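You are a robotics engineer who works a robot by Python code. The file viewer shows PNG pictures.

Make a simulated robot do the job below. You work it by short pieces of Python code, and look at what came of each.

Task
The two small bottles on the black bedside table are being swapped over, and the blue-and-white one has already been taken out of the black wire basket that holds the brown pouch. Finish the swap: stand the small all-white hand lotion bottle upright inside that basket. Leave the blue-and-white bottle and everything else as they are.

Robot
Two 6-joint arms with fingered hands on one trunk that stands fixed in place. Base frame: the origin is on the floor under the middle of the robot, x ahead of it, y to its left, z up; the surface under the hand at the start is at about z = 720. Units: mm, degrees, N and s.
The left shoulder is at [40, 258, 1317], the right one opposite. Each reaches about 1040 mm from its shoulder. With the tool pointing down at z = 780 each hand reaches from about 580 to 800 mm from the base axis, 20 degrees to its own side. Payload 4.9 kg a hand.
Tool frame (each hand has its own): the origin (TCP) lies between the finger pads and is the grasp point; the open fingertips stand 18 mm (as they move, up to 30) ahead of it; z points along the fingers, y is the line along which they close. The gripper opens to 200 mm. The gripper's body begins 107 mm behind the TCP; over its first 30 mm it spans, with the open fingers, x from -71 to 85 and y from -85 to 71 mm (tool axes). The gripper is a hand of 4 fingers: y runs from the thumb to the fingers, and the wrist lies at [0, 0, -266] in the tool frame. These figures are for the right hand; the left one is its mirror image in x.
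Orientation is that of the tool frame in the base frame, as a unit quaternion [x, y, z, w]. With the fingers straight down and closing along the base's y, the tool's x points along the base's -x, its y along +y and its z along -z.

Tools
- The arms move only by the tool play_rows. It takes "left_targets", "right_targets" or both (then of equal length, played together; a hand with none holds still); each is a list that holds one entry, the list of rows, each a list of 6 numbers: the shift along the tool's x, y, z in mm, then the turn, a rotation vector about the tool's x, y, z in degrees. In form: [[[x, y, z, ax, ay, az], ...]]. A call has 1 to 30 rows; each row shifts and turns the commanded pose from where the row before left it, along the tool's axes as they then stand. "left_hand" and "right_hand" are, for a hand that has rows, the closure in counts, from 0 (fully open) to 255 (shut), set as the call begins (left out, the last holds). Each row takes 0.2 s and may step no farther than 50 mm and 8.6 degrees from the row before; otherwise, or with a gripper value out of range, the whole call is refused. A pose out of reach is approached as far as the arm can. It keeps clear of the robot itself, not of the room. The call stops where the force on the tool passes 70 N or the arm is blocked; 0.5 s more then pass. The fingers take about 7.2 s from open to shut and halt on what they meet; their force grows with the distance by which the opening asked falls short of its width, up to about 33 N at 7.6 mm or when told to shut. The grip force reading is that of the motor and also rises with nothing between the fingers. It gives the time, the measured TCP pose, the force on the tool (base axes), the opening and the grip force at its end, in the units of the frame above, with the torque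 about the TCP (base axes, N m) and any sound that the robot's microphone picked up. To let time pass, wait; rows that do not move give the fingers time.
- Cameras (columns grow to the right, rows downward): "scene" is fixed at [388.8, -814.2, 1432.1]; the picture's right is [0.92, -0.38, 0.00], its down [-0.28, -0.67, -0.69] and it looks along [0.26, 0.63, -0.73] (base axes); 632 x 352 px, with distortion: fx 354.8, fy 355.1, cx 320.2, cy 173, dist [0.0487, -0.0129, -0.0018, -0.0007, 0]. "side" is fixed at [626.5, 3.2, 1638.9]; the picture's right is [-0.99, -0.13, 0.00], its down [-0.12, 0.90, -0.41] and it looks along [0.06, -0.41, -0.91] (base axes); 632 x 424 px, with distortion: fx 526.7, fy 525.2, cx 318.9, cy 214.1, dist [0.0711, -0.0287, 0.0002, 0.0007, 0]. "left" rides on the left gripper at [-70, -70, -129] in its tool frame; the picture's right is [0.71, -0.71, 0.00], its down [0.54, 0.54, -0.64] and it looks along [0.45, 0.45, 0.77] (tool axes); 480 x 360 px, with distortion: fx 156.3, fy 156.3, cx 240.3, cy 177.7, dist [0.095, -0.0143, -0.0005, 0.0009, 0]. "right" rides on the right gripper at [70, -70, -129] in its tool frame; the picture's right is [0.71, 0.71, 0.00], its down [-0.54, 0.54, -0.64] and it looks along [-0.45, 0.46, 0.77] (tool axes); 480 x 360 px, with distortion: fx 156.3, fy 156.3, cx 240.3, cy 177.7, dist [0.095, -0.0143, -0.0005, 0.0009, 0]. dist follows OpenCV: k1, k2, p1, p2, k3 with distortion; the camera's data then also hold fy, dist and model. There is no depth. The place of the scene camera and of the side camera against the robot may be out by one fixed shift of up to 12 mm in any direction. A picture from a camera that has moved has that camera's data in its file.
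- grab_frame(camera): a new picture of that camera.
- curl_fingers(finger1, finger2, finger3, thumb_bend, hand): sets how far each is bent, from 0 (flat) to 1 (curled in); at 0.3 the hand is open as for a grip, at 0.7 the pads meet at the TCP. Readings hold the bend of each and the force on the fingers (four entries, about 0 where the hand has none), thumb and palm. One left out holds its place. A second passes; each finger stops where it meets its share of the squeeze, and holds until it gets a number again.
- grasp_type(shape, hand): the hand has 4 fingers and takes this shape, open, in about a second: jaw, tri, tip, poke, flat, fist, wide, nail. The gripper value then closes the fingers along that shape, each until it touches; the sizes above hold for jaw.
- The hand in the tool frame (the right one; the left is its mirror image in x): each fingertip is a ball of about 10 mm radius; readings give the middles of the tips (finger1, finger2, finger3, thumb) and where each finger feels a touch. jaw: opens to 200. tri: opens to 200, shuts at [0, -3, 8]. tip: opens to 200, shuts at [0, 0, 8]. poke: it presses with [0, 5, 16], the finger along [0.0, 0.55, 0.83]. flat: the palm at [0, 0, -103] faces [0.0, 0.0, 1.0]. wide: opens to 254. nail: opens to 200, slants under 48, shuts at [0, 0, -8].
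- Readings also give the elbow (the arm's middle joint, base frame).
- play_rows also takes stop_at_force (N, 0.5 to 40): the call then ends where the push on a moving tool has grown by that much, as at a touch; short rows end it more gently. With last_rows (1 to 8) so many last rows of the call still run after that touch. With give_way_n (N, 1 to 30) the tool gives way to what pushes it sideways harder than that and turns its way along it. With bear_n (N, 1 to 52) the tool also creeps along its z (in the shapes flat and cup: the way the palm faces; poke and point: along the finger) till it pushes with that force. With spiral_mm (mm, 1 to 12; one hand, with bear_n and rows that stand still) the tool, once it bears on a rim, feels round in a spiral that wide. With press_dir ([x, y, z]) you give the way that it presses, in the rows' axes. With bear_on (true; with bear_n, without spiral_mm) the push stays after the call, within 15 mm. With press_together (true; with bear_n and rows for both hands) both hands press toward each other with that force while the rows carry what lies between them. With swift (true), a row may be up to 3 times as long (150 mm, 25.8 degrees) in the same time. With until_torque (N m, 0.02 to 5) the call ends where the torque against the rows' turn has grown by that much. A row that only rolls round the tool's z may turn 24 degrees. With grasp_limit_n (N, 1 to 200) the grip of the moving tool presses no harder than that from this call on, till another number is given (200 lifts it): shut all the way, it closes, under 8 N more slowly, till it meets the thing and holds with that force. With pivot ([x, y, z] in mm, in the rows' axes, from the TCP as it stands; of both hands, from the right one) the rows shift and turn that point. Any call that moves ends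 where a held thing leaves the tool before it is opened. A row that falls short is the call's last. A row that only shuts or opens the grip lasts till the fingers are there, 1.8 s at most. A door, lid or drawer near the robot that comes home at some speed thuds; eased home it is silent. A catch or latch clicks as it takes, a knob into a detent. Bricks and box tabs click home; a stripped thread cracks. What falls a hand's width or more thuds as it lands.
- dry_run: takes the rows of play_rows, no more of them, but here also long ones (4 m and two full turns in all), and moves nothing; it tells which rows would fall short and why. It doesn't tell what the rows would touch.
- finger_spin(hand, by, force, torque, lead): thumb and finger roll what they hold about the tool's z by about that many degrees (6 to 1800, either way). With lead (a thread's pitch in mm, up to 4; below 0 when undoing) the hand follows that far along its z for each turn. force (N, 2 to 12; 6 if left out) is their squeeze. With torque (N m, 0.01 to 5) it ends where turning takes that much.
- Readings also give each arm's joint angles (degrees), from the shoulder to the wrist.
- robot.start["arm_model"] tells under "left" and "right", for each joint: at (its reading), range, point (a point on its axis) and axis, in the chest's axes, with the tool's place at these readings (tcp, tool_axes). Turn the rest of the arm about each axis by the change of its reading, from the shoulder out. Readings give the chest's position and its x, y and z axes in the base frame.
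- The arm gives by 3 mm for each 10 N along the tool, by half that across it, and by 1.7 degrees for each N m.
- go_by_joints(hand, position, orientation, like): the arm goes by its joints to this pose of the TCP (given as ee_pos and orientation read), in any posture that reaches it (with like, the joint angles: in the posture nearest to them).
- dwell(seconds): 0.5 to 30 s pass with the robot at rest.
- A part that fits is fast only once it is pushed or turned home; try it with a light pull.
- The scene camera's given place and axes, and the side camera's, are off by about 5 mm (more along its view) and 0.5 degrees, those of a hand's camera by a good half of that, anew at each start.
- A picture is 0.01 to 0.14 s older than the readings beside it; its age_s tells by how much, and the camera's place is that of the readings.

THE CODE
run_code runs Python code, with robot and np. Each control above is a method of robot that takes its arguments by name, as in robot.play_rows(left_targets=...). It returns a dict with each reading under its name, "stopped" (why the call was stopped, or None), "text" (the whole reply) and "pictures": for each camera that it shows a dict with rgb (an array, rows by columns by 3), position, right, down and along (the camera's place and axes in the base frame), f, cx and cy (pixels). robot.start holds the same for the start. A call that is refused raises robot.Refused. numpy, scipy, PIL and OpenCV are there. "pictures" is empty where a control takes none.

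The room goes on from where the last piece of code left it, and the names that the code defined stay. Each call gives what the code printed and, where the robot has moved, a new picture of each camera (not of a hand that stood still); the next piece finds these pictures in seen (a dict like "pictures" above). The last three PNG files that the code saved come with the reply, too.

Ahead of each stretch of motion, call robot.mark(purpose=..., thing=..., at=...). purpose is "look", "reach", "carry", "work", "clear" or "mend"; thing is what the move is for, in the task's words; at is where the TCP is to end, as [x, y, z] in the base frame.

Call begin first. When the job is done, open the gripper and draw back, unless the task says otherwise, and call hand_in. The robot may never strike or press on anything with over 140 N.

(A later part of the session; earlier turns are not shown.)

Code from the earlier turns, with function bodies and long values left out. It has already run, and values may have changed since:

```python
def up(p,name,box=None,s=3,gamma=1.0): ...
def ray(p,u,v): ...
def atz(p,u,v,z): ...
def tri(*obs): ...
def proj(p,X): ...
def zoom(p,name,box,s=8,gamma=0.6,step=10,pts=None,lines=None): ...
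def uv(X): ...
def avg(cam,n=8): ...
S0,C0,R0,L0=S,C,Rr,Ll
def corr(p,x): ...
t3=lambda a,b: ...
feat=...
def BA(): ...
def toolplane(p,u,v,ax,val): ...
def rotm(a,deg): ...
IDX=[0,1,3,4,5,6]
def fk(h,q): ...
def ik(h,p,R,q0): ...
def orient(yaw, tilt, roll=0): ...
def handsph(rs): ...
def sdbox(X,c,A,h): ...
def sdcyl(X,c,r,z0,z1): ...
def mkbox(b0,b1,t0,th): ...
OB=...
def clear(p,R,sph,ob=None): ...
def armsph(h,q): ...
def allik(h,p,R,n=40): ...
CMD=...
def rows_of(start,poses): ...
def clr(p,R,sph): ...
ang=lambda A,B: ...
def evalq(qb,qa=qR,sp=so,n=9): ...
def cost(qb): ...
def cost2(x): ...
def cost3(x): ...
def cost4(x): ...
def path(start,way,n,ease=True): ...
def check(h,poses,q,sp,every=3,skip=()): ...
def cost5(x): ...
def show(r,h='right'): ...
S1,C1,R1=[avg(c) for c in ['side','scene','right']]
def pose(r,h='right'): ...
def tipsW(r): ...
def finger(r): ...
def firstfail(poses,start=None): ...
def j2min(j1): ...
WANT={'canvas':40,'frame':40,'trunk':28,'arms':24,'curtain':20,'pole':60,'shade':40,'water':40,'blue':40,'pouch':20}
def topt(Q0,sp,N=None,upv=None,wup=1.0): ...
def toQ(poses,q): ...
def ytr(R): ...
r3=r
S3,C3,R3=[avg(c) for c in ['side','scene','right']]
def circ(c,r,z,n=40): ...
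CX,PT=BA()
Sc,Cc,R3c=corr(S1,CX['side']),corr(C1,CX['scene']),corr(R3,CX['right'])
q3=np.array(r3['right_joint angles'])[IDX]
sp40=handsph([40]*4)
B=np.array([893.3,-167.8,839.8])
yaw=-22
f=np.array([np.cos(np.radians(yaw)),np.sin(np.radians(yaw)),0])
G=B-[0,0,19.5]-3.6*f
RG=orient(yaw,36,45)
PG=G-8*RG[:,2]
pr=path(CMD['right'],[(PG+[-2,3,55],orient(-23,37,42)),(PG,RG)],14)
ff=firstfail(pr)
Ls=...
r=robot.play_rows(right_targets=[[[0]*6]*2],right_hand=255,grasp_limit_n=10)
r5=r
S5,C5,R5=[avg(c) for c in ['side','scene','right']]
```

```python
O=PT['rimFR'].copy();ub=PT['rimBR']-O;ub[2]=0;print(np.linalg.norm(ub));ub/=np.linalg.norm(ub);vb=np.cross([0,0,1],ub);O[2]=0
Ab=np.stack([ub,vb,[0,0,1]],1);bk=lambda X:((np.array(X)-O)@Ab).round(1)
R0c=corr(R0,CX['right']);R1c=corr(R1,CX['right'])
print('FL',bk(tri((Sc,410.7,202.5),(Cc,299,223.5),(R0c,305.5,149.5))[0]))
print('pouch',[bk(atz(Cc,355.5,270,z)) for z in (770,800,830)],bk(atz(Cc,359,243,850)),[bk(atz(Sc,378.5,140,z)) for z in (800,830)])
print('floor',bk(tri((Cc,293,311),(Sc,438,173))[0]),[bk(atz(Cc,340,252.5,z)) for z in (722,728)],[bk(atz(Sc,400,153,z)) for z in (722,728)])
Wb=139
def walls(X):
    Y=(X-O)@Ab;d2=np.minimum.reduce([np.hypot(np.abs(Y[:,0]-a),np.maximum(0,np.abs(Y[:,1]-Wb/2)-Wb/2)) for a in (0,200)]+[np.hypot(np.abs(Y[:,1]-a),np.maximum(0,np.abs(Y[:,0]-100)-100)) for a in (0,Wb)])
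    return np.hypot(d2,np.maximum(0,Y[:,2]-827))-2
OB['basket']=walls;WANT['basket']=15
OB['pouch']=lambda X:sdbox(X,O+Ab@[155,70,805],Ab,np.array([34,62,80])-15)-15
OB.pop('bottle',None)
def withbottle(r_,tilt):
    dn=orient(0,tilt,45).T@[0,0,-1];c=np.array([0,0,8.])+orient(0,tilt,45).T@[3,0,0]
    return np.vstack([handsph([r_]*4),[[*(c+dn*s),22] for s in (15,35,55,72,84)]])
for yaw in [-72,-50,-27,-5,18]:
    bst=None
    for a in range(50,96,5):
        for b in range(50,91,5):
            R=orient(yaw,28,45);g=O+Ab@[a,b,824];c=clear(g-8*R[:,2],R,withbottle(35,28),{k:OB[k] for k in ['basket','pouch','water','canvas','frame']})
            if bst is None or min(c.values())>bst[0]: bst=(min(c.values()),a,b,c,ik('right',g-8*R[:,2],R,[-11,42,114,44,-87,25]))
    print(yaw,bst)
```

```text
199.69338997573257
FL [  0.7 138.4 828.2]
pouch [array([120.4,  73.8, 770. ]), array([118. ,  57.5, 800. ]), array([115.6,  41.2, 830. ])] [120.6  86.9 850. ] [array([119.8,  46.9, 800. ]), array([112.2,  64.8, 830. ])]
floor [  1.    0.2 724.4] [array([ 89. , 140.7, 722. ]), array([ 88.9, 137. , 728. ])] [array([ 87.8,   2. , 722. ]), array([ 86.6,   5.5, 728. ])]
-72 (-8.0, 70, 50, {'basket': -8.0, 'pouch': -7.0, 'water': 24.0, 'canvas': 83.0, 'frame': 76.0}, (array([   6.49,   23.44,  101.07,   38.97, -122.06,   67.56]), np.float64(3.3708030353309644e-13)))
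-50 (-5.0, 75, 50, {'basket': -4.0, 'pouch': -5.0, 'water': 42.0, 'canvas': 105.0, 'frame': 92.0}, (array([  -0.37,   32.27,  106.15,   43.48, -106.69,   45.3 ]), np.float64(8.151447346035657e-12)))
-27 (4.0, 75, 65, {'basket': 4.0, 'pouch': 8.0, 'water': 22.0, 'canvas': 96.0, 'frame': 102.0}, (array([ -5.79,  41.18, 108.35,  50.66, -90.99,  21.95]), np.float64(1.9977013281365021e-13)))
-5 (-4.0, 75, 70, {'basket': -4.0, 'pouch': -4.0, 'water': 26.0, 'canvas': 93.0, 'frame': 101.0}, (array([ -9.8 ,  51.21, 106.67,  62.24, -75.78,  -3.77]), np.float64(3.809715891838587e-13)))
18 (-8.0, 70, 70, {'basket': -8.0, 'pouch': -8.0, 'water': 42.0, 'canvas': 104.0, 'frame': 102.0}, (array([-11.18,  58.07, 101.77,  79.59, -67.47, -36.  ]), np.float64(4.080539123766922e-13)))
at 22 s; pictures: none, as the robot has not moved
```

```python
q5=np.array(r5['right_joint angles'])[IDX];spb=withbottle(23,28)
upv=orient(0,28,45).T@[0,0,1]
RP=orient(-27,28,45);PAbove=O+Ab@[60,67,985]-8*RP[:,2]
way=[([880,-150,930],RG),([860,-155,1060],orient(-8,36,45)),([770,-200,1170],orient(0,33,45)),([630,-280,1170],orient(-10,30,45)),([530,-430,1080],RP),(PAbove,RP)]
WANT.update(curtain=22,canvas=38)
Q=topt(toQ(path(CMD['right'],way,22,False),q5),spb,upv=upv,wup=.4)
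pc=[fk('right',q)[:2] for q in Q[1:]]
check('right',pc,q5,spb,1);print([ytr(R) for p,R in pc]);print(firstfail(pc))
```

```text
0 [ 883. -151.  867.] [ 57. -13.  29.  -7. -71.  11.] e 0.0 dq 10 [('trunk', 26.0), ('curtain', 27.0), ('canvas', 37.0)]
1 [ 876. -137.  900.] [ 57. -13.  35.  -1. -80.   9.] e 0.0 dq 9 [('canvas', 37.0), ('curtain', 40.0), ('trunk', 46.0)]
2 [ 864. -126.  930.] [ 55. -14.  43.   4. -88.   8.] e 0.0 dq 9 [('canvas', 38.0), ('trunk', 44.0), ('arms', 51.0)]
3 [ 848. -117.  958.] [ 53. -15.  51.   9. -96.   8.] e 0.0 dq 8 [('trunk', 28.0), ('arms', 42.0), ('canvas', 45.0)]
4 [ 829. -110.  983.] [  51.  -16.   58.   14. -104.    8.] e 0.0 dq 8 [('trunk', 28.0), ('canvas', 41.0), ('arms', 47.0)]
5 [ 808. -108. 1004.] [  49.  -16.   66.   20. -112.    8.] e 0.0 dq 8 [('canvas', 37.0), ('trunk', 42.0), ('arms', 61.0)]
6 [ 785. -111. 1022.] [  47.  -16.   73.   26. -120.    9.] e 0.0 dq 8 [('canvas', 37.0), ('trunk', 59.0), ('arms', 79.0)]
7 [ 759. -118. 1036.] [  44.  -16.   80.   33. -128.   10.] e 0.0 dq 8 [('canvas', 37.0), ('trunk', 74.0), ('shade', 81.0)]
8 [ 733. -129. 1046.] [  41.  -15.   87.   40. -135.   12.] e 0.0 dq 7 [('canvas', 42.0), ('frame', 72.0), ('shade', 79.0)]
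9 [ 707. -144. 1053.] [  38.  -14.   94.   46. -141.   15.] e 0.0 dq 7 [('canvas', 36.0), ('frame', 63.0), ('shade', 83.0)]
10 [ 683. -164. 1056.] [  35.  -13.  101.   49. -146.   16.] e 0.0 dq 7 [('canvas', 37.0), ('frame', 61.0), ('shade', 92.0)]
11 [ 662. -189. 1056.] [  31.  -11.  107.   51. -149.   17.] e 0.0 dq 6 [('canvas', 43.0), ('frame', 60.0), ('shade', 104.0)]
12 [ 643. -215. 1055.] [  28.   -9.  112.   53. -150.   18.] e 0.0 dq 5 [('canvas', 48.0), ('frame', 57.0), ('shade', 105.0)]
13 [ 625. -243. 1051.] [  25.   -5.  117.   56. -150.   20.] e 0.0 dq 5 [('canvas', 51.0), ('frame', 54.0), ('shade', 111.0)]
14 [ 607. -271. 1048.] [  22.    1.  120.   60. -150.   23.] e 0.0 dq 5 [('frame', 49.0), ('canvas', 54.0), ('water', 99.0)]
15 [ 591. -300. 1043.] [  19.    7.  123.   66. -150.   28.] e 0.0 dq 7 [('frame', 45.0), ('canvas', 57.0), ('water', 74.0)]
16 [ 575. -329. 1038.] [  17.   16.  125.   71. -148.   34.] e 0.0 dq 8 [('frame', 39.0), ('water', 54.0), ('canvas', 61.0)]
17 [ 560. -359. 1030.] [  14.   25.  127.   75. -143.   38.] e 0.0 dq 10 [('frame', 41.0), ('water', 42.0), ('canvas', 66.0)]
18 [ 548. -390. 1021.] [  10.   36.  127.   78. -135.   40.] e 0.0 dq 10 [('water', 38.0), ('frame', 59.0), ('canvas', 77.0)]
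19 [ 542. -422. 1011.] [   7.   46.  126.   78. -125.   41.] e 0.0 dq 10 [('water', 41.0), ('basket', 70.0), ('pouch', 75.0)]
20 [ 538. -456. 1002.] [   3.   56.  124.   78. -114.   42.] e 0.0 dq 11 [('water', 52.0), ('pouch', 59.0), ('basket', 69.0)]
21 [ 536. -490.  992.] [  -2.   66.  122.   77. -102.   42.] e 0.0 dq 12 [('pouch', 42.0), ('water', 70.0), ('basket', 73.0)]
[array([-21.6,  32.3,  43. ]), array([-20.4,  29.8,  42.3]), array([-18.2,  27.9,  42.9]), array([-14.9,  26.5,  44.4]), array([-10.7,  25.2,  46.8]), array([-5.4, 23.9, 50.1]), array([ 1. , 22.9, 54.2]), array([ 6.8, 22.5, 57.8]), array([10.6, 22.7, 59.7]), array([12.1, 23.2, 60.1]), array([10.2, 24.1, 57.8]), array([ 6.2, 25.3, 54.3]), array([ 2. , 26.7, 51.3]), array([-1.7, 28.1, 49.1]), array([-5. , 29.1, 47.7]), array([-8.1, 29.5, 46.7]), array([-11.1,  29.4,  46.1]), array([-14.2,  28.8,  45.7]), array([-17.4,  28.1,  45.4]), array([-20.7,  27.8,  45.1]), array([-23.9,  27.8,  45. ]), array([-27.,  28.,  45.])]
(None, 'ok')
at 22 s; pictures: scene, side
```

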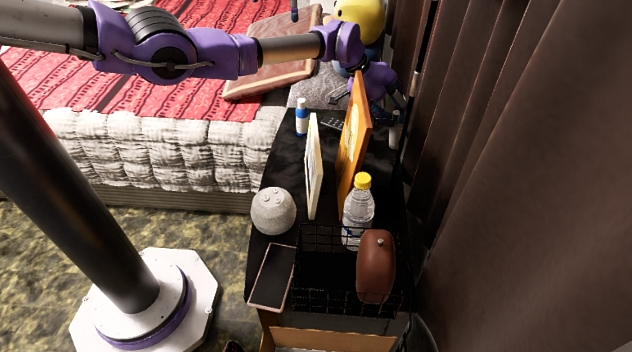

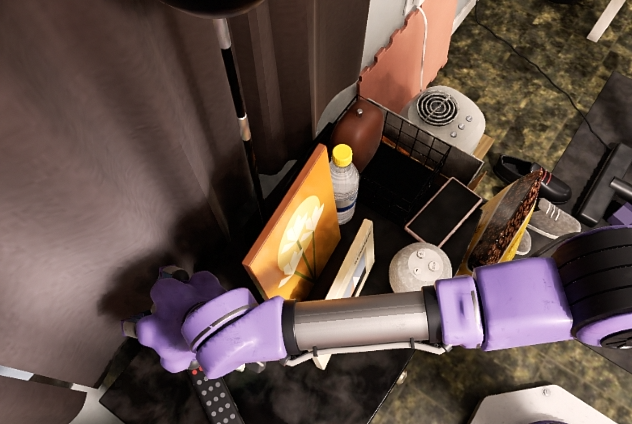

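```python
pr=path(CMD['right'],pc[:3],11);assert firstfail(pr)[0] is None
robot.mark(purpose='carry',thing='small all-white hand lotion bottle',at=[float(v) for v in pr[-1][0]])
r=robot.play_rows(right_targets=[rows_of(CMD['right'],pr)]);CMD['right']=pr[-1];show(r);r6=r
S6,C6,R6=[avg(c) for c in ['side','scene','right']]
def blines(r,top,ax):
    p,R=pose(r);ax=np.array(ax)/np.linalg.norm(ax);e1=np.cross(ax,[0,1,0]);e1/=np.linalg.norm(e1);e2=np.cross(ax,e1);a=np.linspace(0,2*np.pi,40)[:,None]
    return [(np.array(top)+ax*d+rr*(np.cos(a)*e1+np.sin(a)*e2))@R.T+p for rr,d in [(12.7,0),(12.7,21),(19.5,50),(20,115)]]
top=np.array([0,0,8.])+orient(0,28,45).T@[2,0,16]
zoom(corr(R6,CX['right']),'a.png',(190,70,290,200),s=9,gamma=1,lines=blines(r,top,-upv))
zoom(corr(C6,CX['scene']),'b.png',(360,55,420,125),s=16,gamma=.8,lines=blines(r,top,-upv))
```

```text
stopped None t 24.5
ee_pos [863.2, -125.5, 930.8]
orientation [0.494, 0.835, 0.052, 0.236]
ft_force [1.0, -0.4, -0.6]
wrist_torque [0.01, 0.0, 0.03]
finger_gap 25.0
grasp_force 10.3
bend [0.68, 0.65, 0.66, 0.66]
finger forces [2.0, 12.1, 10.2, 0.0, 3.6, 0.0]
fingertips [[16.8, 0.5, 6.1], [1.1, 23.2, 6.7], [-22.5, -1.4, 7.4], [0.3, -15.2, 5.8]]
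joint angles [54.8, -14.6, 0.0, 43.2, 3.8, -88.4, 8.6]
right_touch [[11.5, -0.6, 11.0], [-0.7, 17.6, 6.2], [-15.3, -0.4, 5.3], [0.3, -8.7, 8.0]]
at 24 s; pictures: scene, right, side, a.png, b.png
```

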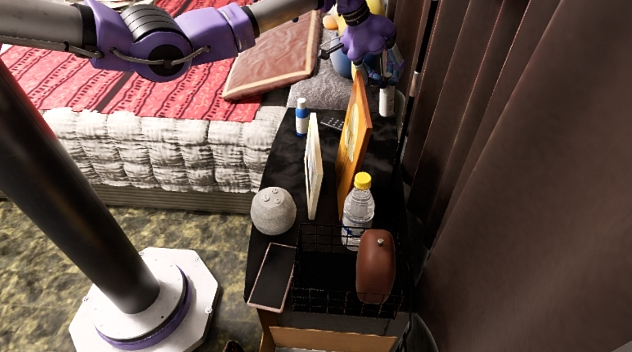

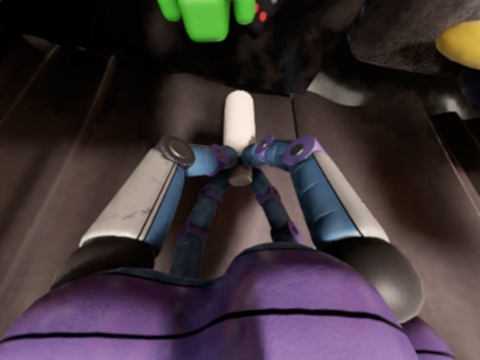

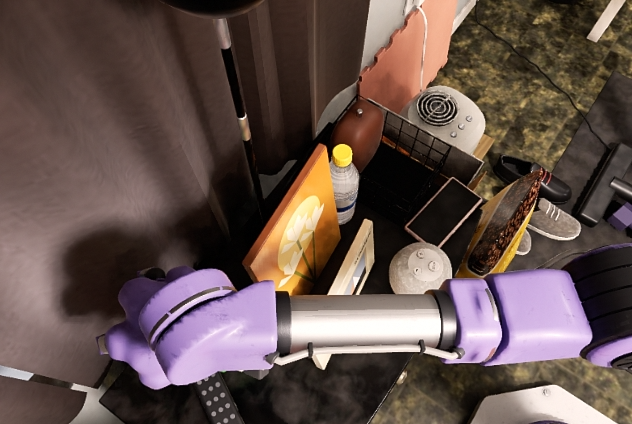

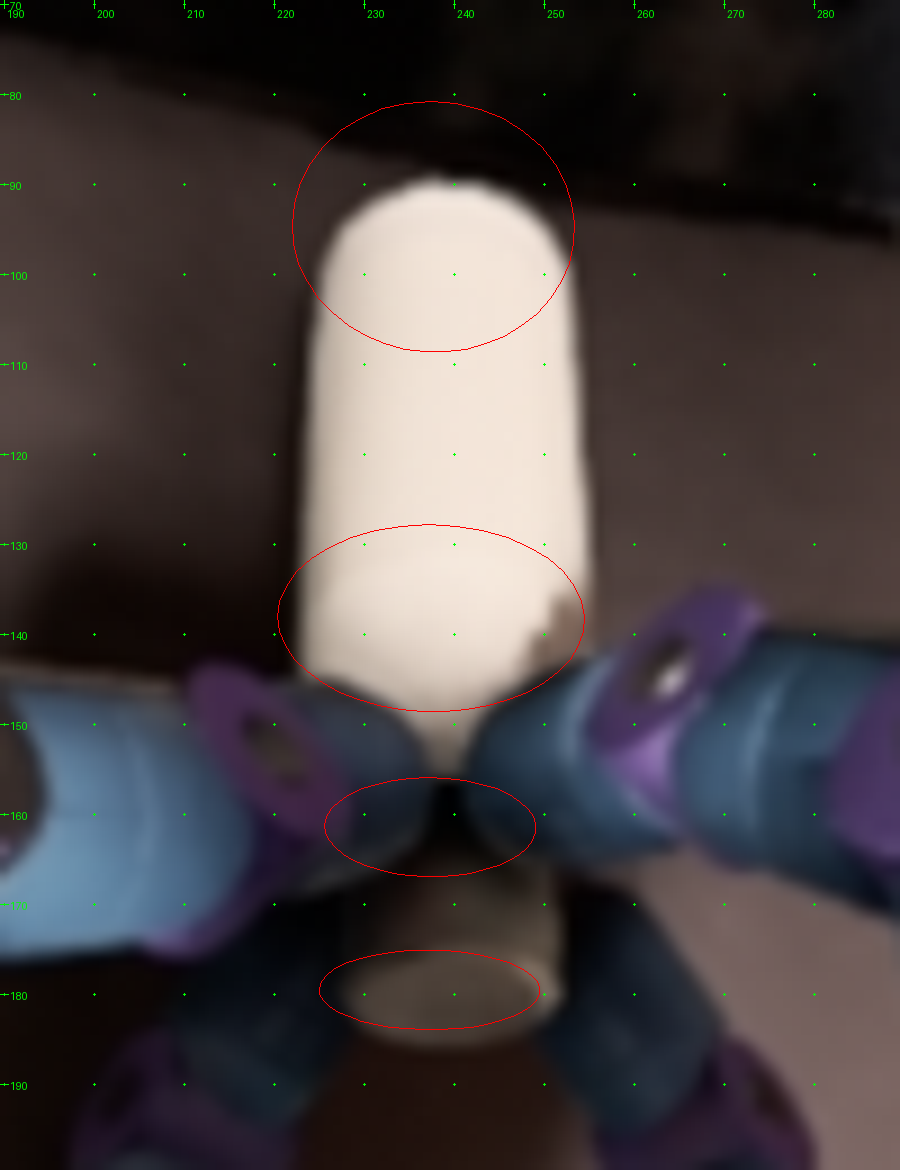

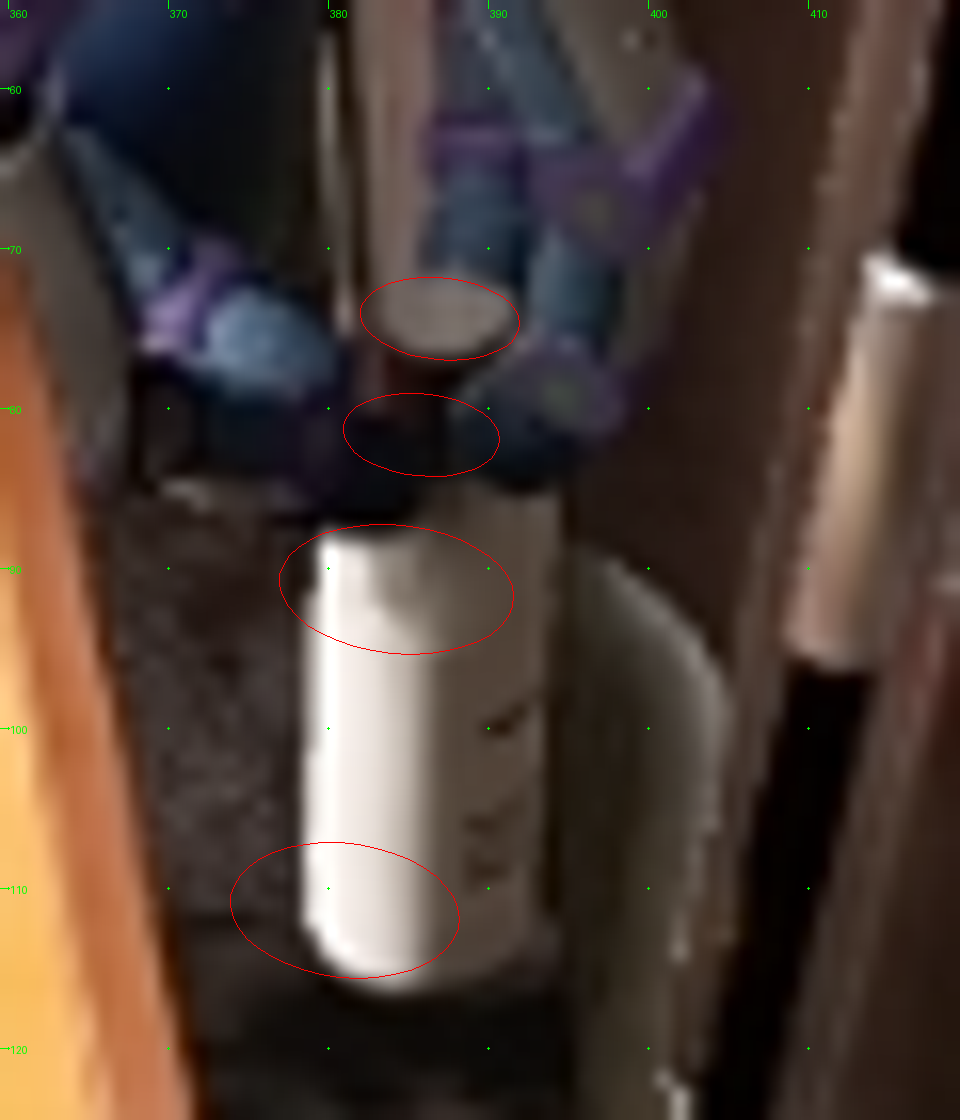

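```python
q6=np.array(r6['right_joint angles'])[IDX];spb=np.vstack([withbottle(23,22),withbottle(23,6)[-5:]])
upv=orient(0,20,45).T@[0,0,1]
RP=orient(-27,20,45);PAbove=O+Ab@[58,67,980]-8*RP[:,2]
WANT.update(trunk=30,water=45,frame=45)
Q=topt(toQ(path(CMD['right'],pc[3:-1]+[(PAbove,RP)],19,False),q6),spb,upv=upv,wup=.25)
pc2=[fk('right',q)[:2] for q in Q[1:]]
pr=path(CMD['right'],pc2,30);check('right',pr,q6,spb,2);print([ytr(R) for p,R in pr[::3]]);ff=firstfail(pr);print(ff)
rw=np.array(rows_of(CMD['right'],pr));print(np.linalg.norm(rw[:,:3],axis=1).max(),np.linalg.norm(rw[:,3:],axis=1).max())
for t in [20,12,5,0]:
    R=orient(-27,t,45);print(t,ik('right',O+Ab@[66,67,826]-8*R[:,2],R,Q[-1]))
```

```text
0 [ 859. -124.  936.] [ 54. -15.  45.   5. -90.   8.] e 0.0 dq 2 [('canvas', 38.0), ('trunk', 46.0), ('curtain', 51.0)]
2 [ 846. -118.  955.] [ 53. -15.  51.   9. -97.   8.] e 0.0 dq 4 [('trunk', 32.0), ('canvas', 44.0), ('arms', 46.0)]
4 [ 825. -112.  980.] [  51.  -16.   58.   15. -106.    9.] e 0.0 dq 5 [('trunk', 27.0), ('canvas', 39.0), ('arms', 46.0)]
6 [ 794. -109. 1007.] [  48.  -16.   68.   23. -117.   10.] e 0.0 dq 6 [('canvas', 37.0), ('trunk', 45.0), ('arms', 64.0)]
8 [ 753. -115. 1030.] [  44.  -16.   80.   35. -130.   13.] e 0.0 dq 7 [('canvas', 42.0), ('trunk', 68.0), ('shade', 81.0)]
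10 [ 706. -132. 1044.] [  38.  -14.   93.   48. -142.   17.] e 0.0 dq 7 [('canvas', 36.0), ('frame', 58.0), ('shade', 81.0)]
12 [ 659. -162. 1046.] [  31.  -11.  106.   58. -149.   20.] e 0.0 dq 6 [('canvas', 35.0), ('frame', 49.0), ('shade', 99.0)]
14 [ 623. -207. 1043.] [  25.   -4.  116.   67. -150.   24.] e 0.0 dq 4 [('canvas', 43.0), ('frame', 46.0), ('shade', 123.0)]
16 [ 592. -254. 1042.] [  20.    7.  122.   77. -151.   30.] e 0.0 dq 6 [('frame', 45.0), ('canvas', 51.0), ('water', 123.0)]
18 [ 563. -301. 1040.] [  17.   20.  126.   87. -150.   39.] e 0.0 dq 7 [('frame', 45.0), ('canvas', 60.0), ('water', 79.0)]
20 [ 538. -347. 1035.] [  14.   33.  127.   93. -146.   46.] e 0.0 dq 6 [('frame', 44.0), ('water', 50.0), ('canvas', 68.0)]
22 [ 523. -390. 1022.] [  11.   44.  126.   95. -138.   47.] e 0.0 dq 5 [('water', 43.0), ('frame', 65.0), ('basket', 80.0)]
24 [ 522. -429. 1009.] [   9.   51.  123.   93. -130.   46.] e 0.0 dq 4 [('water', 45.0), ('basket', 68.0), ('pouch', 71.0)]
26 [ 528. -460.  998.] [   7.   55.  120.   90. -124.   44.] e 0.0 dq 3 [('pouch', 48.0), ('water', 51.0), ('basket', 64.0)]
28 [ 533. -482.  990.] [   6.   57.  117.   88. -119.   42.] e 0.0 dq 2 [('pouch', 31.0), ('water', 59.0), ('basket', 65.0)]
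29 [ 535. -489.  988.] [   6.   57.  116.   87. -118.   42.] e 0.0 dq 1 [('pouch', 25.0), ('water', 63.0), ('basket', 66.0)]
[array([-17.4,  27.5,  43.3]), array([-13. ,  25.1,  45.9]), array([-3.2, 21.9, 52.2]), array([13.5, 21. , 63.4]), array([20.2, 24.8, 67.4]), array([14.9, 28.4, 63.7]), array([ 6.6, 26.8, 59.6]), array([-5.1, 21.9, 53.9]), array([-17.8,  19.3,  47.7]), array([-24.7,  19.7,  45.4])]
(None, 'ok')
28.64572879251194 2.986213075859719
20 (array([  -0.88,   40.43,  105.48,   61.18, -102.26,   23.37]), np.float64(5.868887398058074e-12))
12 (array([   5.52,   38.34,   99.62,   70.22, -113.64,   24.6 ]), np.float64(3.835990324316193e-13))
5 (array([  11.21,   36.17,   93.48,   77.31, -123.82,   26.74]), np.float64(4.711571472723315e-13))
0 (array([  15.29,   34.57,   88.53,   82.1 , -131.13,   28.88]), np.float64(3.554517448682378e-13))
at 24 s; pictures: scene, side
```

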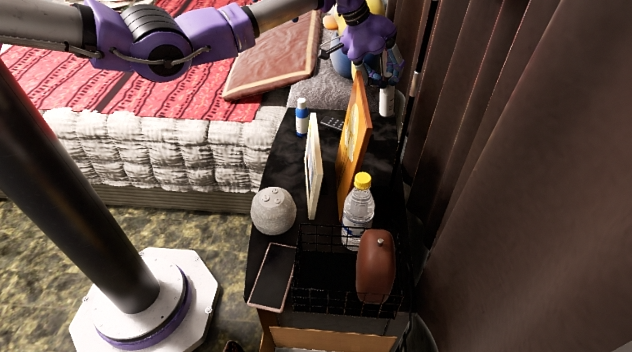

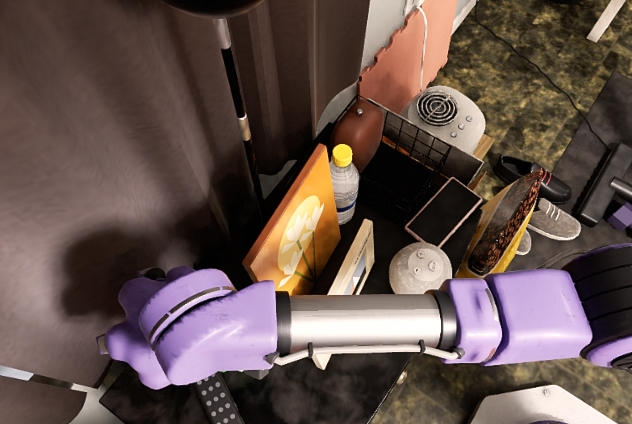

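```python
robot.mark(purpose='carry',thing='small all-white hand lotion bottle',at=[float(v) for v in pr[-1][0]])
r=robot.play_rows(right_targets=[rows_of(CMD['right'],pr)]);CMD['right']=pr[-1];show(r);r7=r
S7,C7,R7=[avg(c) for c in ['side','scene','right']]
zoom(corr(R7,CX['right']),'a.png',(190,70,290,200),s=9,gamma=1,lines=blines(r,top,-upv))
zoom(corr(C7,CX['scene']),'b.png',(285,160,385,270),s=11,gamma=.8,lines=blines(r,top,-upv))
zoom(corr(S7,CX['side']),'c.png',(370,70,470,180),s=11,gamma=.8,lines=blines(r,top,-upv))
```

```text
stopped None t 31.0
ee_pos [534.2, -488.1, 987.8]
orientation [0.578, 0.797, 0.028, 0.173]
ft_force [0.5, 0.2, -1.4]
wrist_torque [-0.03, 0.02, 0.01]
finger_gap 24.6
grasp_force 9.4
bend [0.68, 0.65, 0.66, 0.66]
finger forces [1.0, 12.2, 9.6, 0.0, 3.8, 0.0]
fingertips [[17.6, -0.1, 6.3], [1.1, 23.2, 6.7], [-22.5, -1.4, 7.4], [0.3, -15.2, 5.8]]
joint angles [5.7, 57.6, 0.0, 116.7, 87.1, -118.0, 42.1]
right_touch [[9.8, 0.9, 11.0], [-0.9, 17.5, 6.5], [-15.6, 1.5, 5.6], [-0.2, -8.1, 8.1]]
at 31 s; pictures: scene, right, side, a.png, b.png, c.png
```

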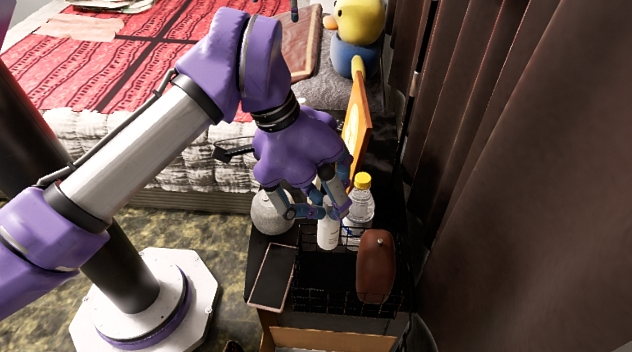

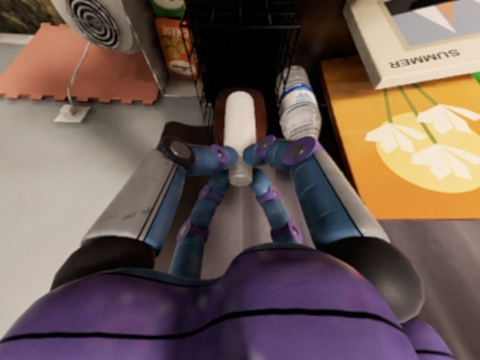

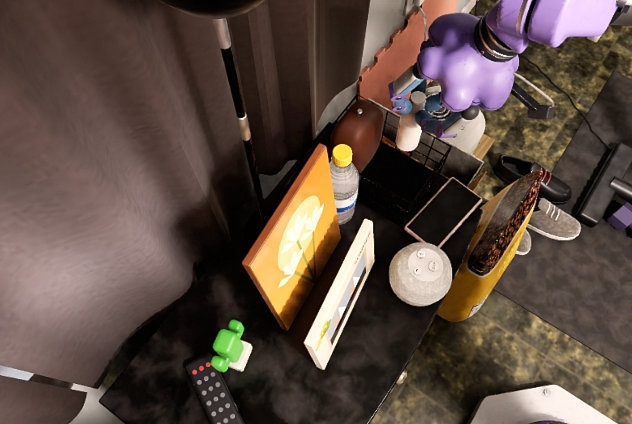

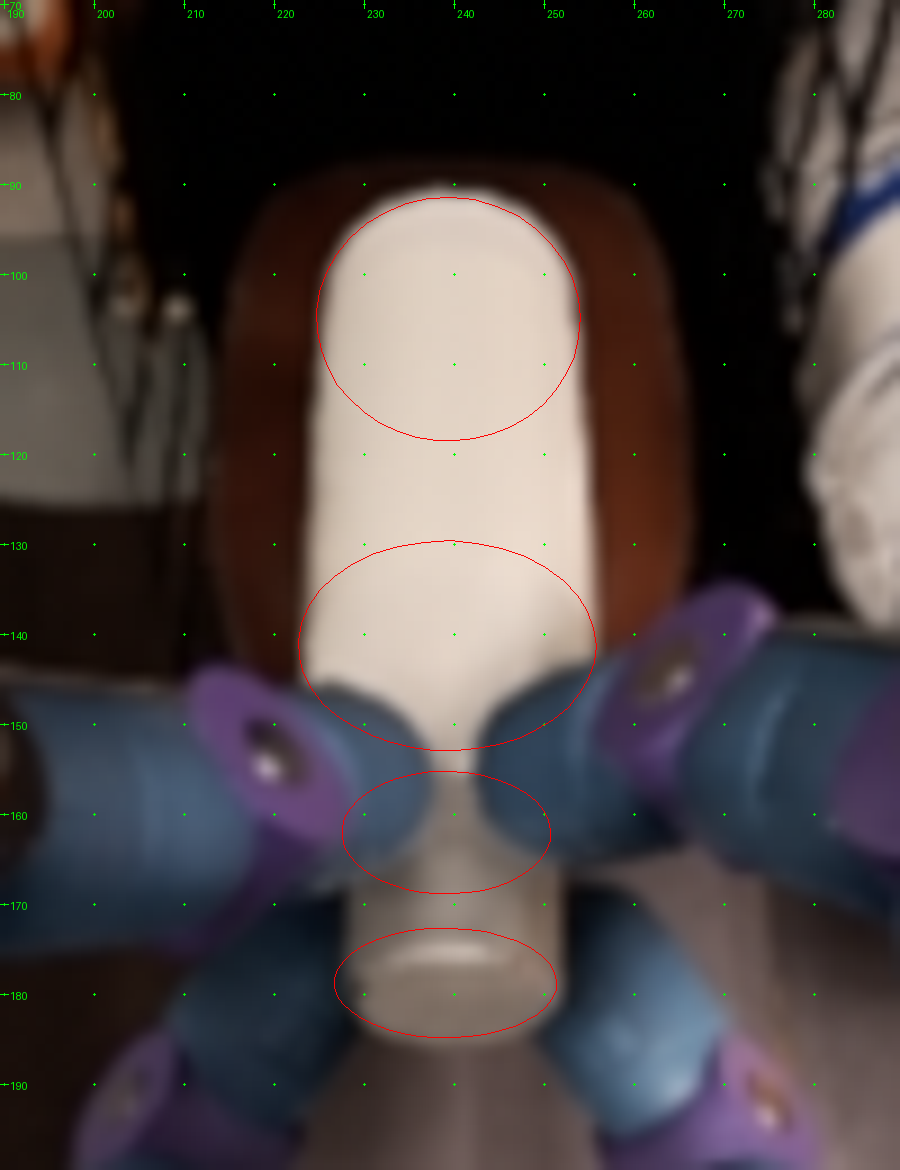

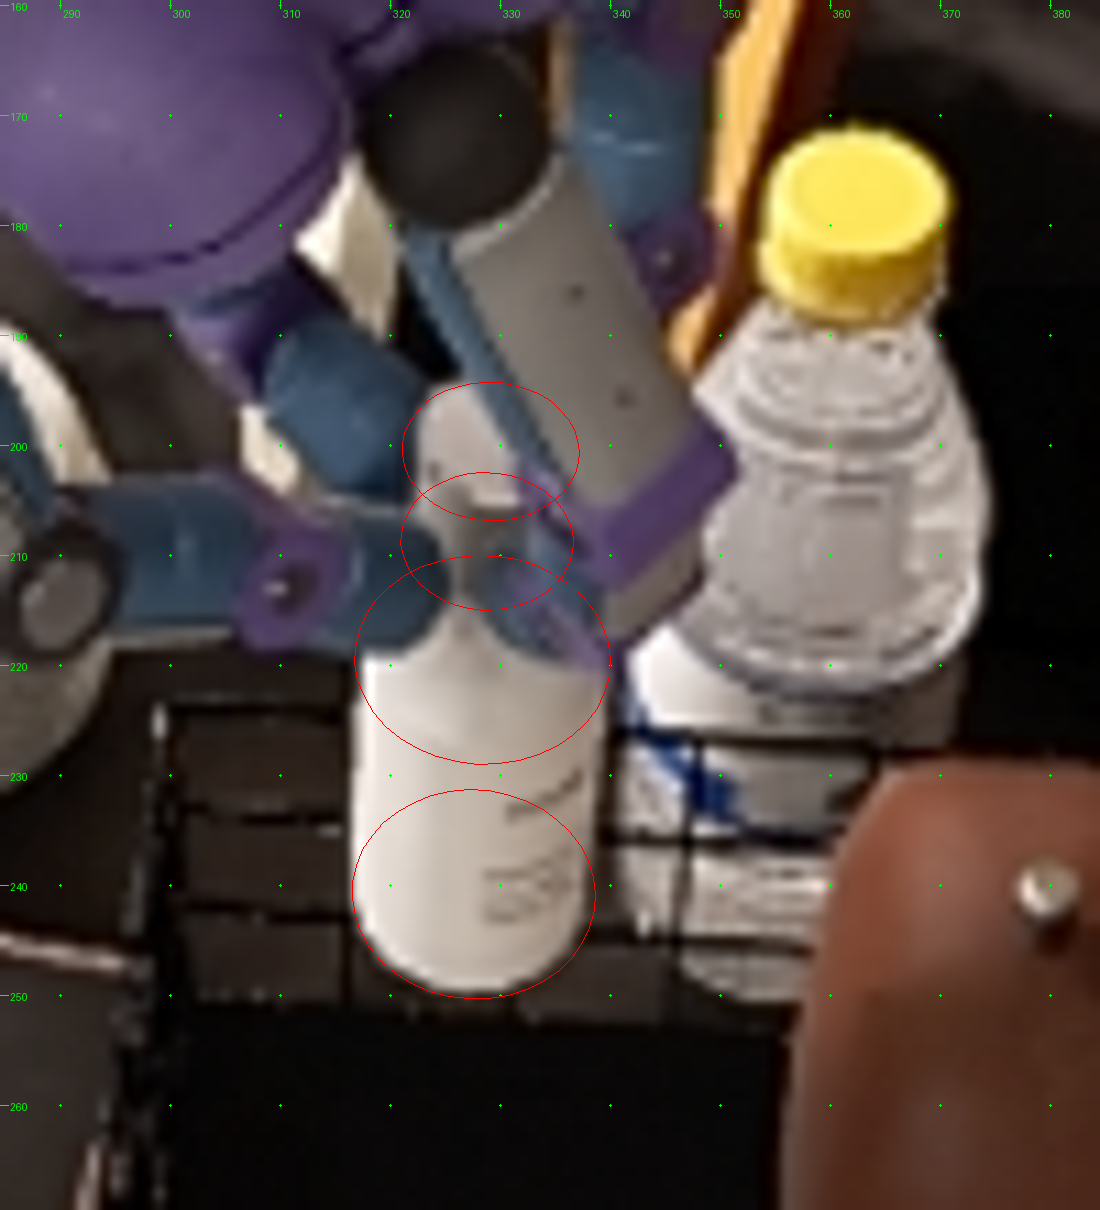

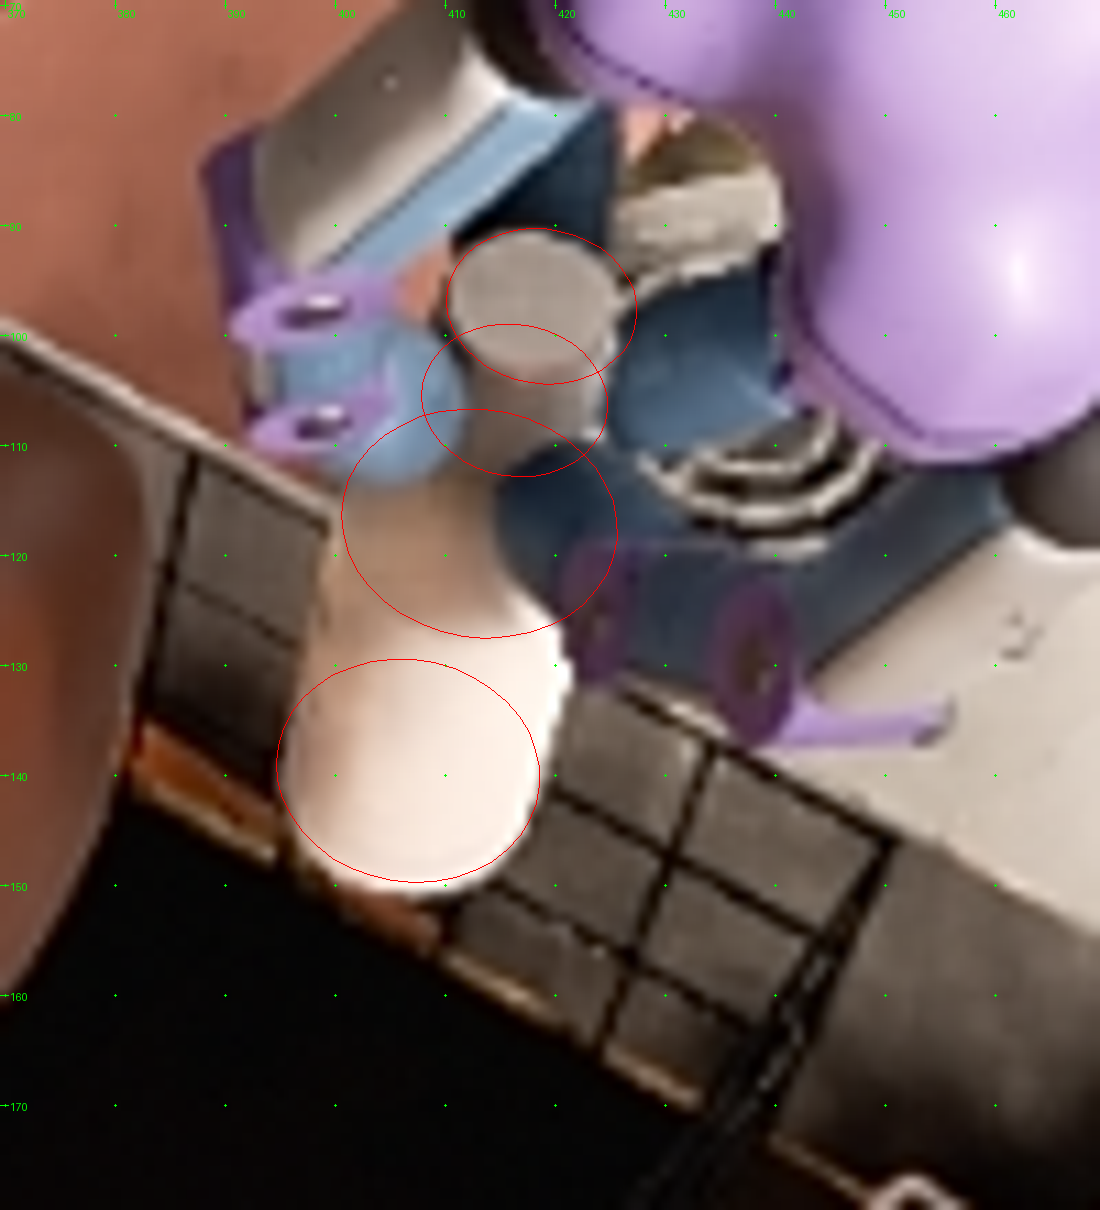

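```python
p7,R7m=pose(r7);print('top',bk(R7m@top+p7),'base',bk(R7m@(top-115.5*upv)+p7))
for a in [60,64,68,72,76]:
    for b in [66,69,72]:
        g=O+Ab@[a,b,824];print(a,b,clear(g-8*RP[:,2],RP,withbottle(33,20),{k:OB[k] for k in ['basket','pouch','water']}))
rim=np.array([O+Ab@[a,b,827] for a,b in [(0,0),(200,0),(200,Wb),(0,Wb),(0,0)]]);rim=np.vstack([np.linspace(rim[i],rim[i+1],15) for i in range(4)])
zoom(corr(R7,CX['right']),'a.png',(160,0,330,150),s=8,gamma=.4,lines=[rim,circ(O+Ab@[70,68,0],20,725)])
zoom(corr(C3,CX['scene']),'b.png',(280,210,420,330),s=9,gamma=.4,lines=[rim,circ(O+Ab@[70,68,0],20,725)])
```

```text
top [ 60.7  67.6 995.9] base [ 61.1  67.7 880.4]
60 66 {'basket': 1.0, 'pouch': 20.0, 'water': 24.0}
60 69 {'basket': 1.0, 'pouch': 20.0, 'water': 22.0}
60 72 {'basket': 1.0, 'pouch': 20.0, 'water': 19.0}
64 66 {'basket': 4.0, 'pouch': 16.0, 'water': 23.0}
64 69 {'basket': 4.0, 'pouch': 16.0, 'water': 20.0}
64 72 {'basket': 4.0, 'pouch': 16.0, 'water': 17.0}
68 66 {'basket': 7.0, 'pouch': 12.0, 'water': 21.0}
68 69 {'basket': 7.0, 'pouch': 12.0, 'water': 18.0}
68 72 {'basket': 7.0, 'pouch': 12.0, 'water': 15.0}
72 66 {'basket': 10.0, 'pouch': 8.0, 'water': 19.0}
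72 69 {'basket': 10.0, 'pouch': 8.0, 'water': 17.0}
72 72 {'basket': 10.0, 'pouch': 8.0, 'water': 14.0}
76 66 {'basket': 13.0, 'pouch': 4.0, 'water': 18.0}
76 69 {'basket': 14.0, 'pouch': 4.0, 'water': 15.0}
76 72 {'basket': 14.0, 'pouch': 4.0, 'water': 13.0}
at 31 s; pictures: a.png, b.png
```

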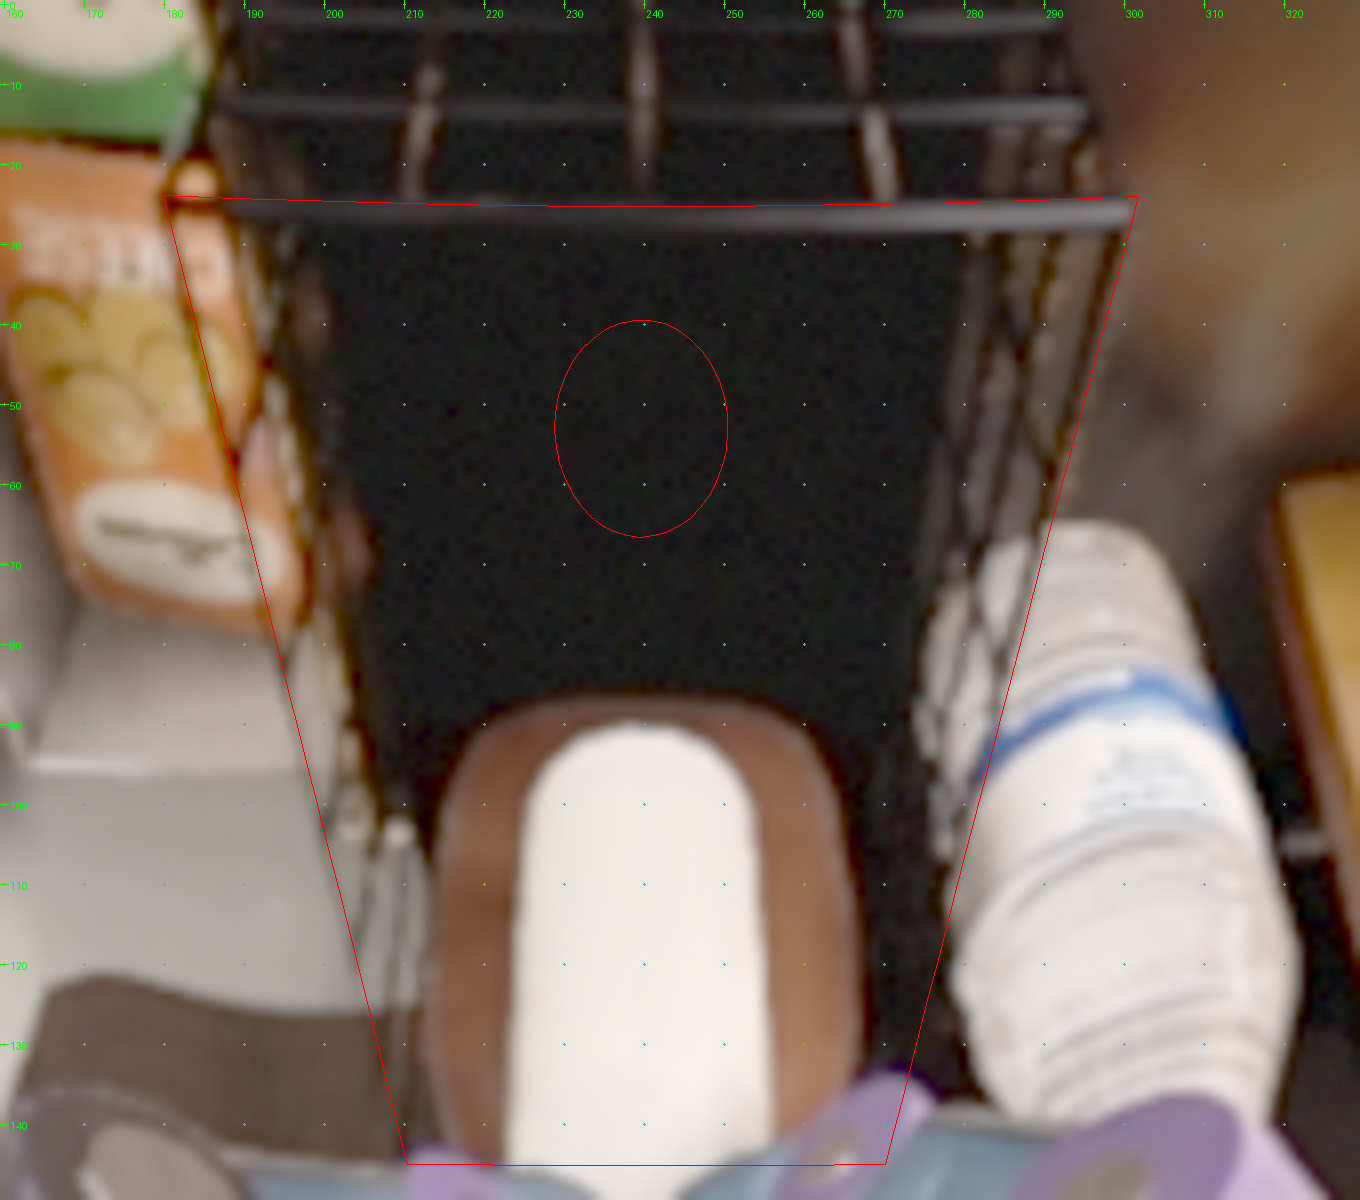

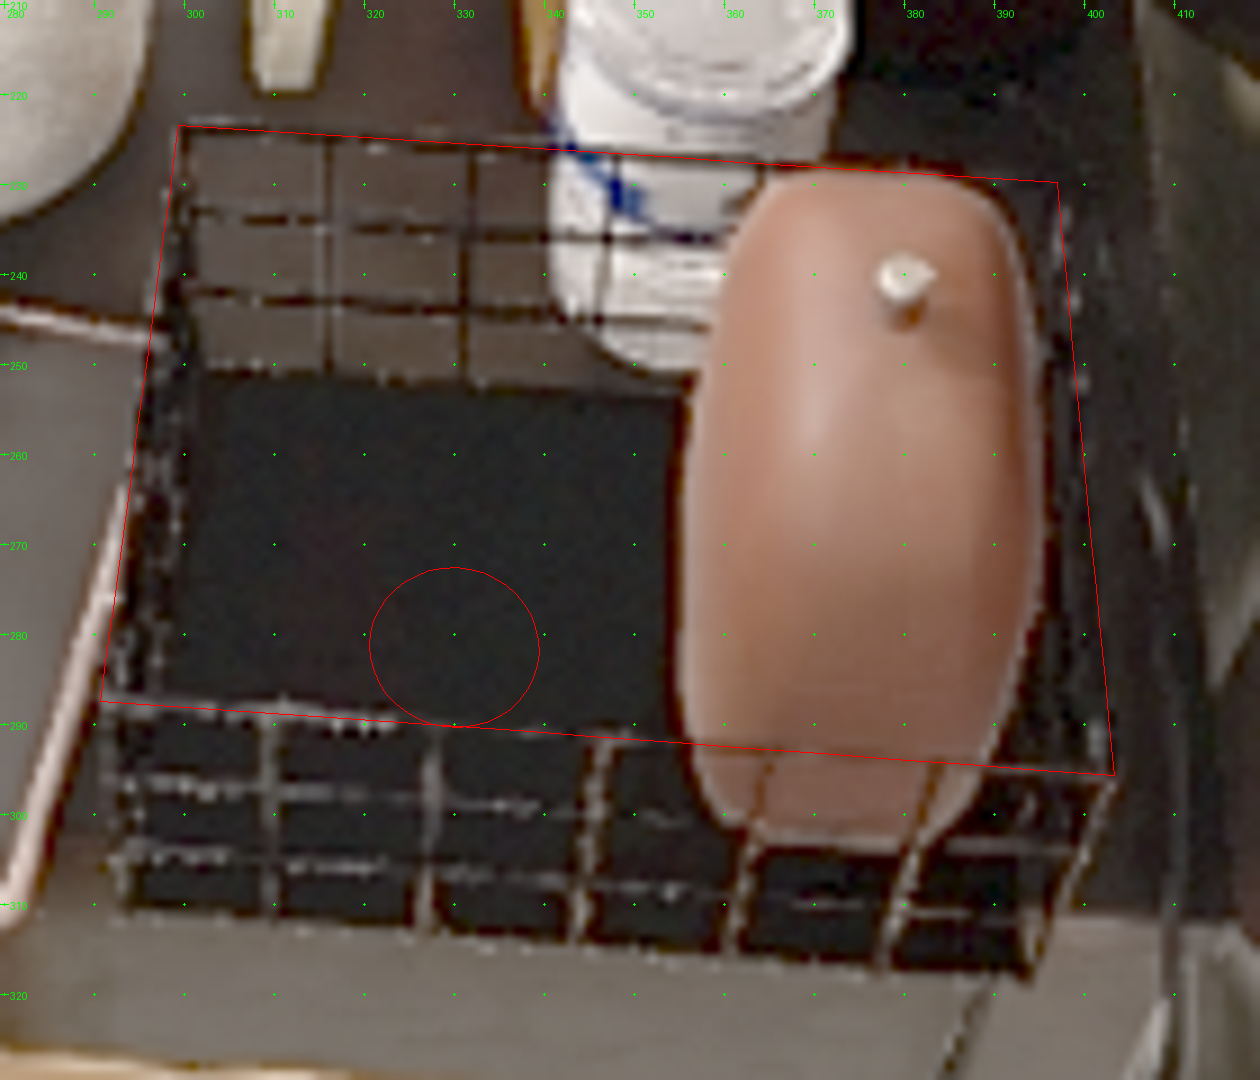

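```python
PP=O+Ab@[71,68,824]-8*RP[:,2]
robot.mark(purpose='carry',thing='small all-white hand lotion bottle',at=[float(v) for v in PP])
pr=path(CMD['right'],[(PP+[0,0,12],RP)],12);assert firstfail(pr+[(PP-[0,0,8],RP)])[0] is None
r=robot.play_rows(right_targets=[rows_of(CMD['right'],pr)]);CMD['right']=pr[-1];show(r)
if r['stopped'] is None and r['right_ft_force'][2]<1.5:
    pr=[(CMD['right'][0]-[0,0,1.25*i],RP) for i in range(1,17)]
    r=robot.play_rows(right_targets=[rows_of(CMD['right'],pr)],stop_at_force=2.0);show(r)
    CMD['right']=(pose(r)[0],RP) if r['stopped'] else pr[-1]
r8=r
S8,C8,R8=[avg(c) for c in ['side','scene','right']]
zoom(corr(R8,CX['right']),'a.png',(150,40,330,220),s=6,gamma=.6,lines=blines(r,top,-upv))
zoom(corr(C8,CX['scene']),'b.png',(280,210,390,320),s=10,gamma=.6,lines=blines(r,top,-upv))
zoom(corr(S8,CX['side']),'c.png',(350,115,460,225),s=10,gamma=.6,lines=blines(r,top,-upv))
```

```text
stopped None t 33.9
ee_pos [546.9, -493.3, 845.2]
orientation [0.578, 0.797, 0.028, 0.173]
ft_force [0.8, 0.5, -2.0]
wrist_torque [0.02, 0.0, -0.02]
finger_gap 25.5
grasp_force 9.7
bend [0.69, 0.65, 0.66, 0.66]
finger forces [2.2, 11.1, 9.7, 0.0, 1.7, 0.0]
fingertips [[17.4, -0.1, 5.0], [1.1, 23.2, 6.7], [-21.8, -1.6, 7.0], [0.3, -15.2, 5.8]]
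joint angles [0.2, 40.6, 0.0, 105.8, 62.2, -103.9, 24.1]
right_touch [[8.2, 1.3, 7.1], [-0.9, 16.6, 5.9], [-14.5, 1.8, 5.8], [-1.3, -7.4, 7.8]]
stopped stopped in row 11 (right hand): the force on the tool changed by as much as was asked; the commanded pose now lies on the row's line, as far along as the tool got t 36.6
ee_pos [547.3, -494.0, 833.8]
orientation [0.578, 0.797, 0.027, 0.173]
ft_force [0.4, 0.4, 0.1]
wrist_torque [-0.03, 0.01, -0.03]
finger_gap 24.7
grasp_force 10.0
bend [0.69, 0.65, 0.66, 0.66]
finger forces [2.5, 11.3, 9.3, 0.1, 2.4, 0.1]
fingertips [[17.0, 0.6, 4.6], [1.1, 23.2, 6.7], [-21.8, -1.6, 7.0], [0.3, -15.2, 5.8]]
joint angles [-0.1, 39.6, 0.0, 104.9, 60.5, -102.5, 22.9]
right_touch [[9.0, 0.5, 6.9], [-0.9, 16.4, 5.0], [-16.2, 1.0, 6.0], [-1.3, -8.6, 7.7]]
at 37 s; pictures: scene, right, side, a.png, b.png, c.png
```

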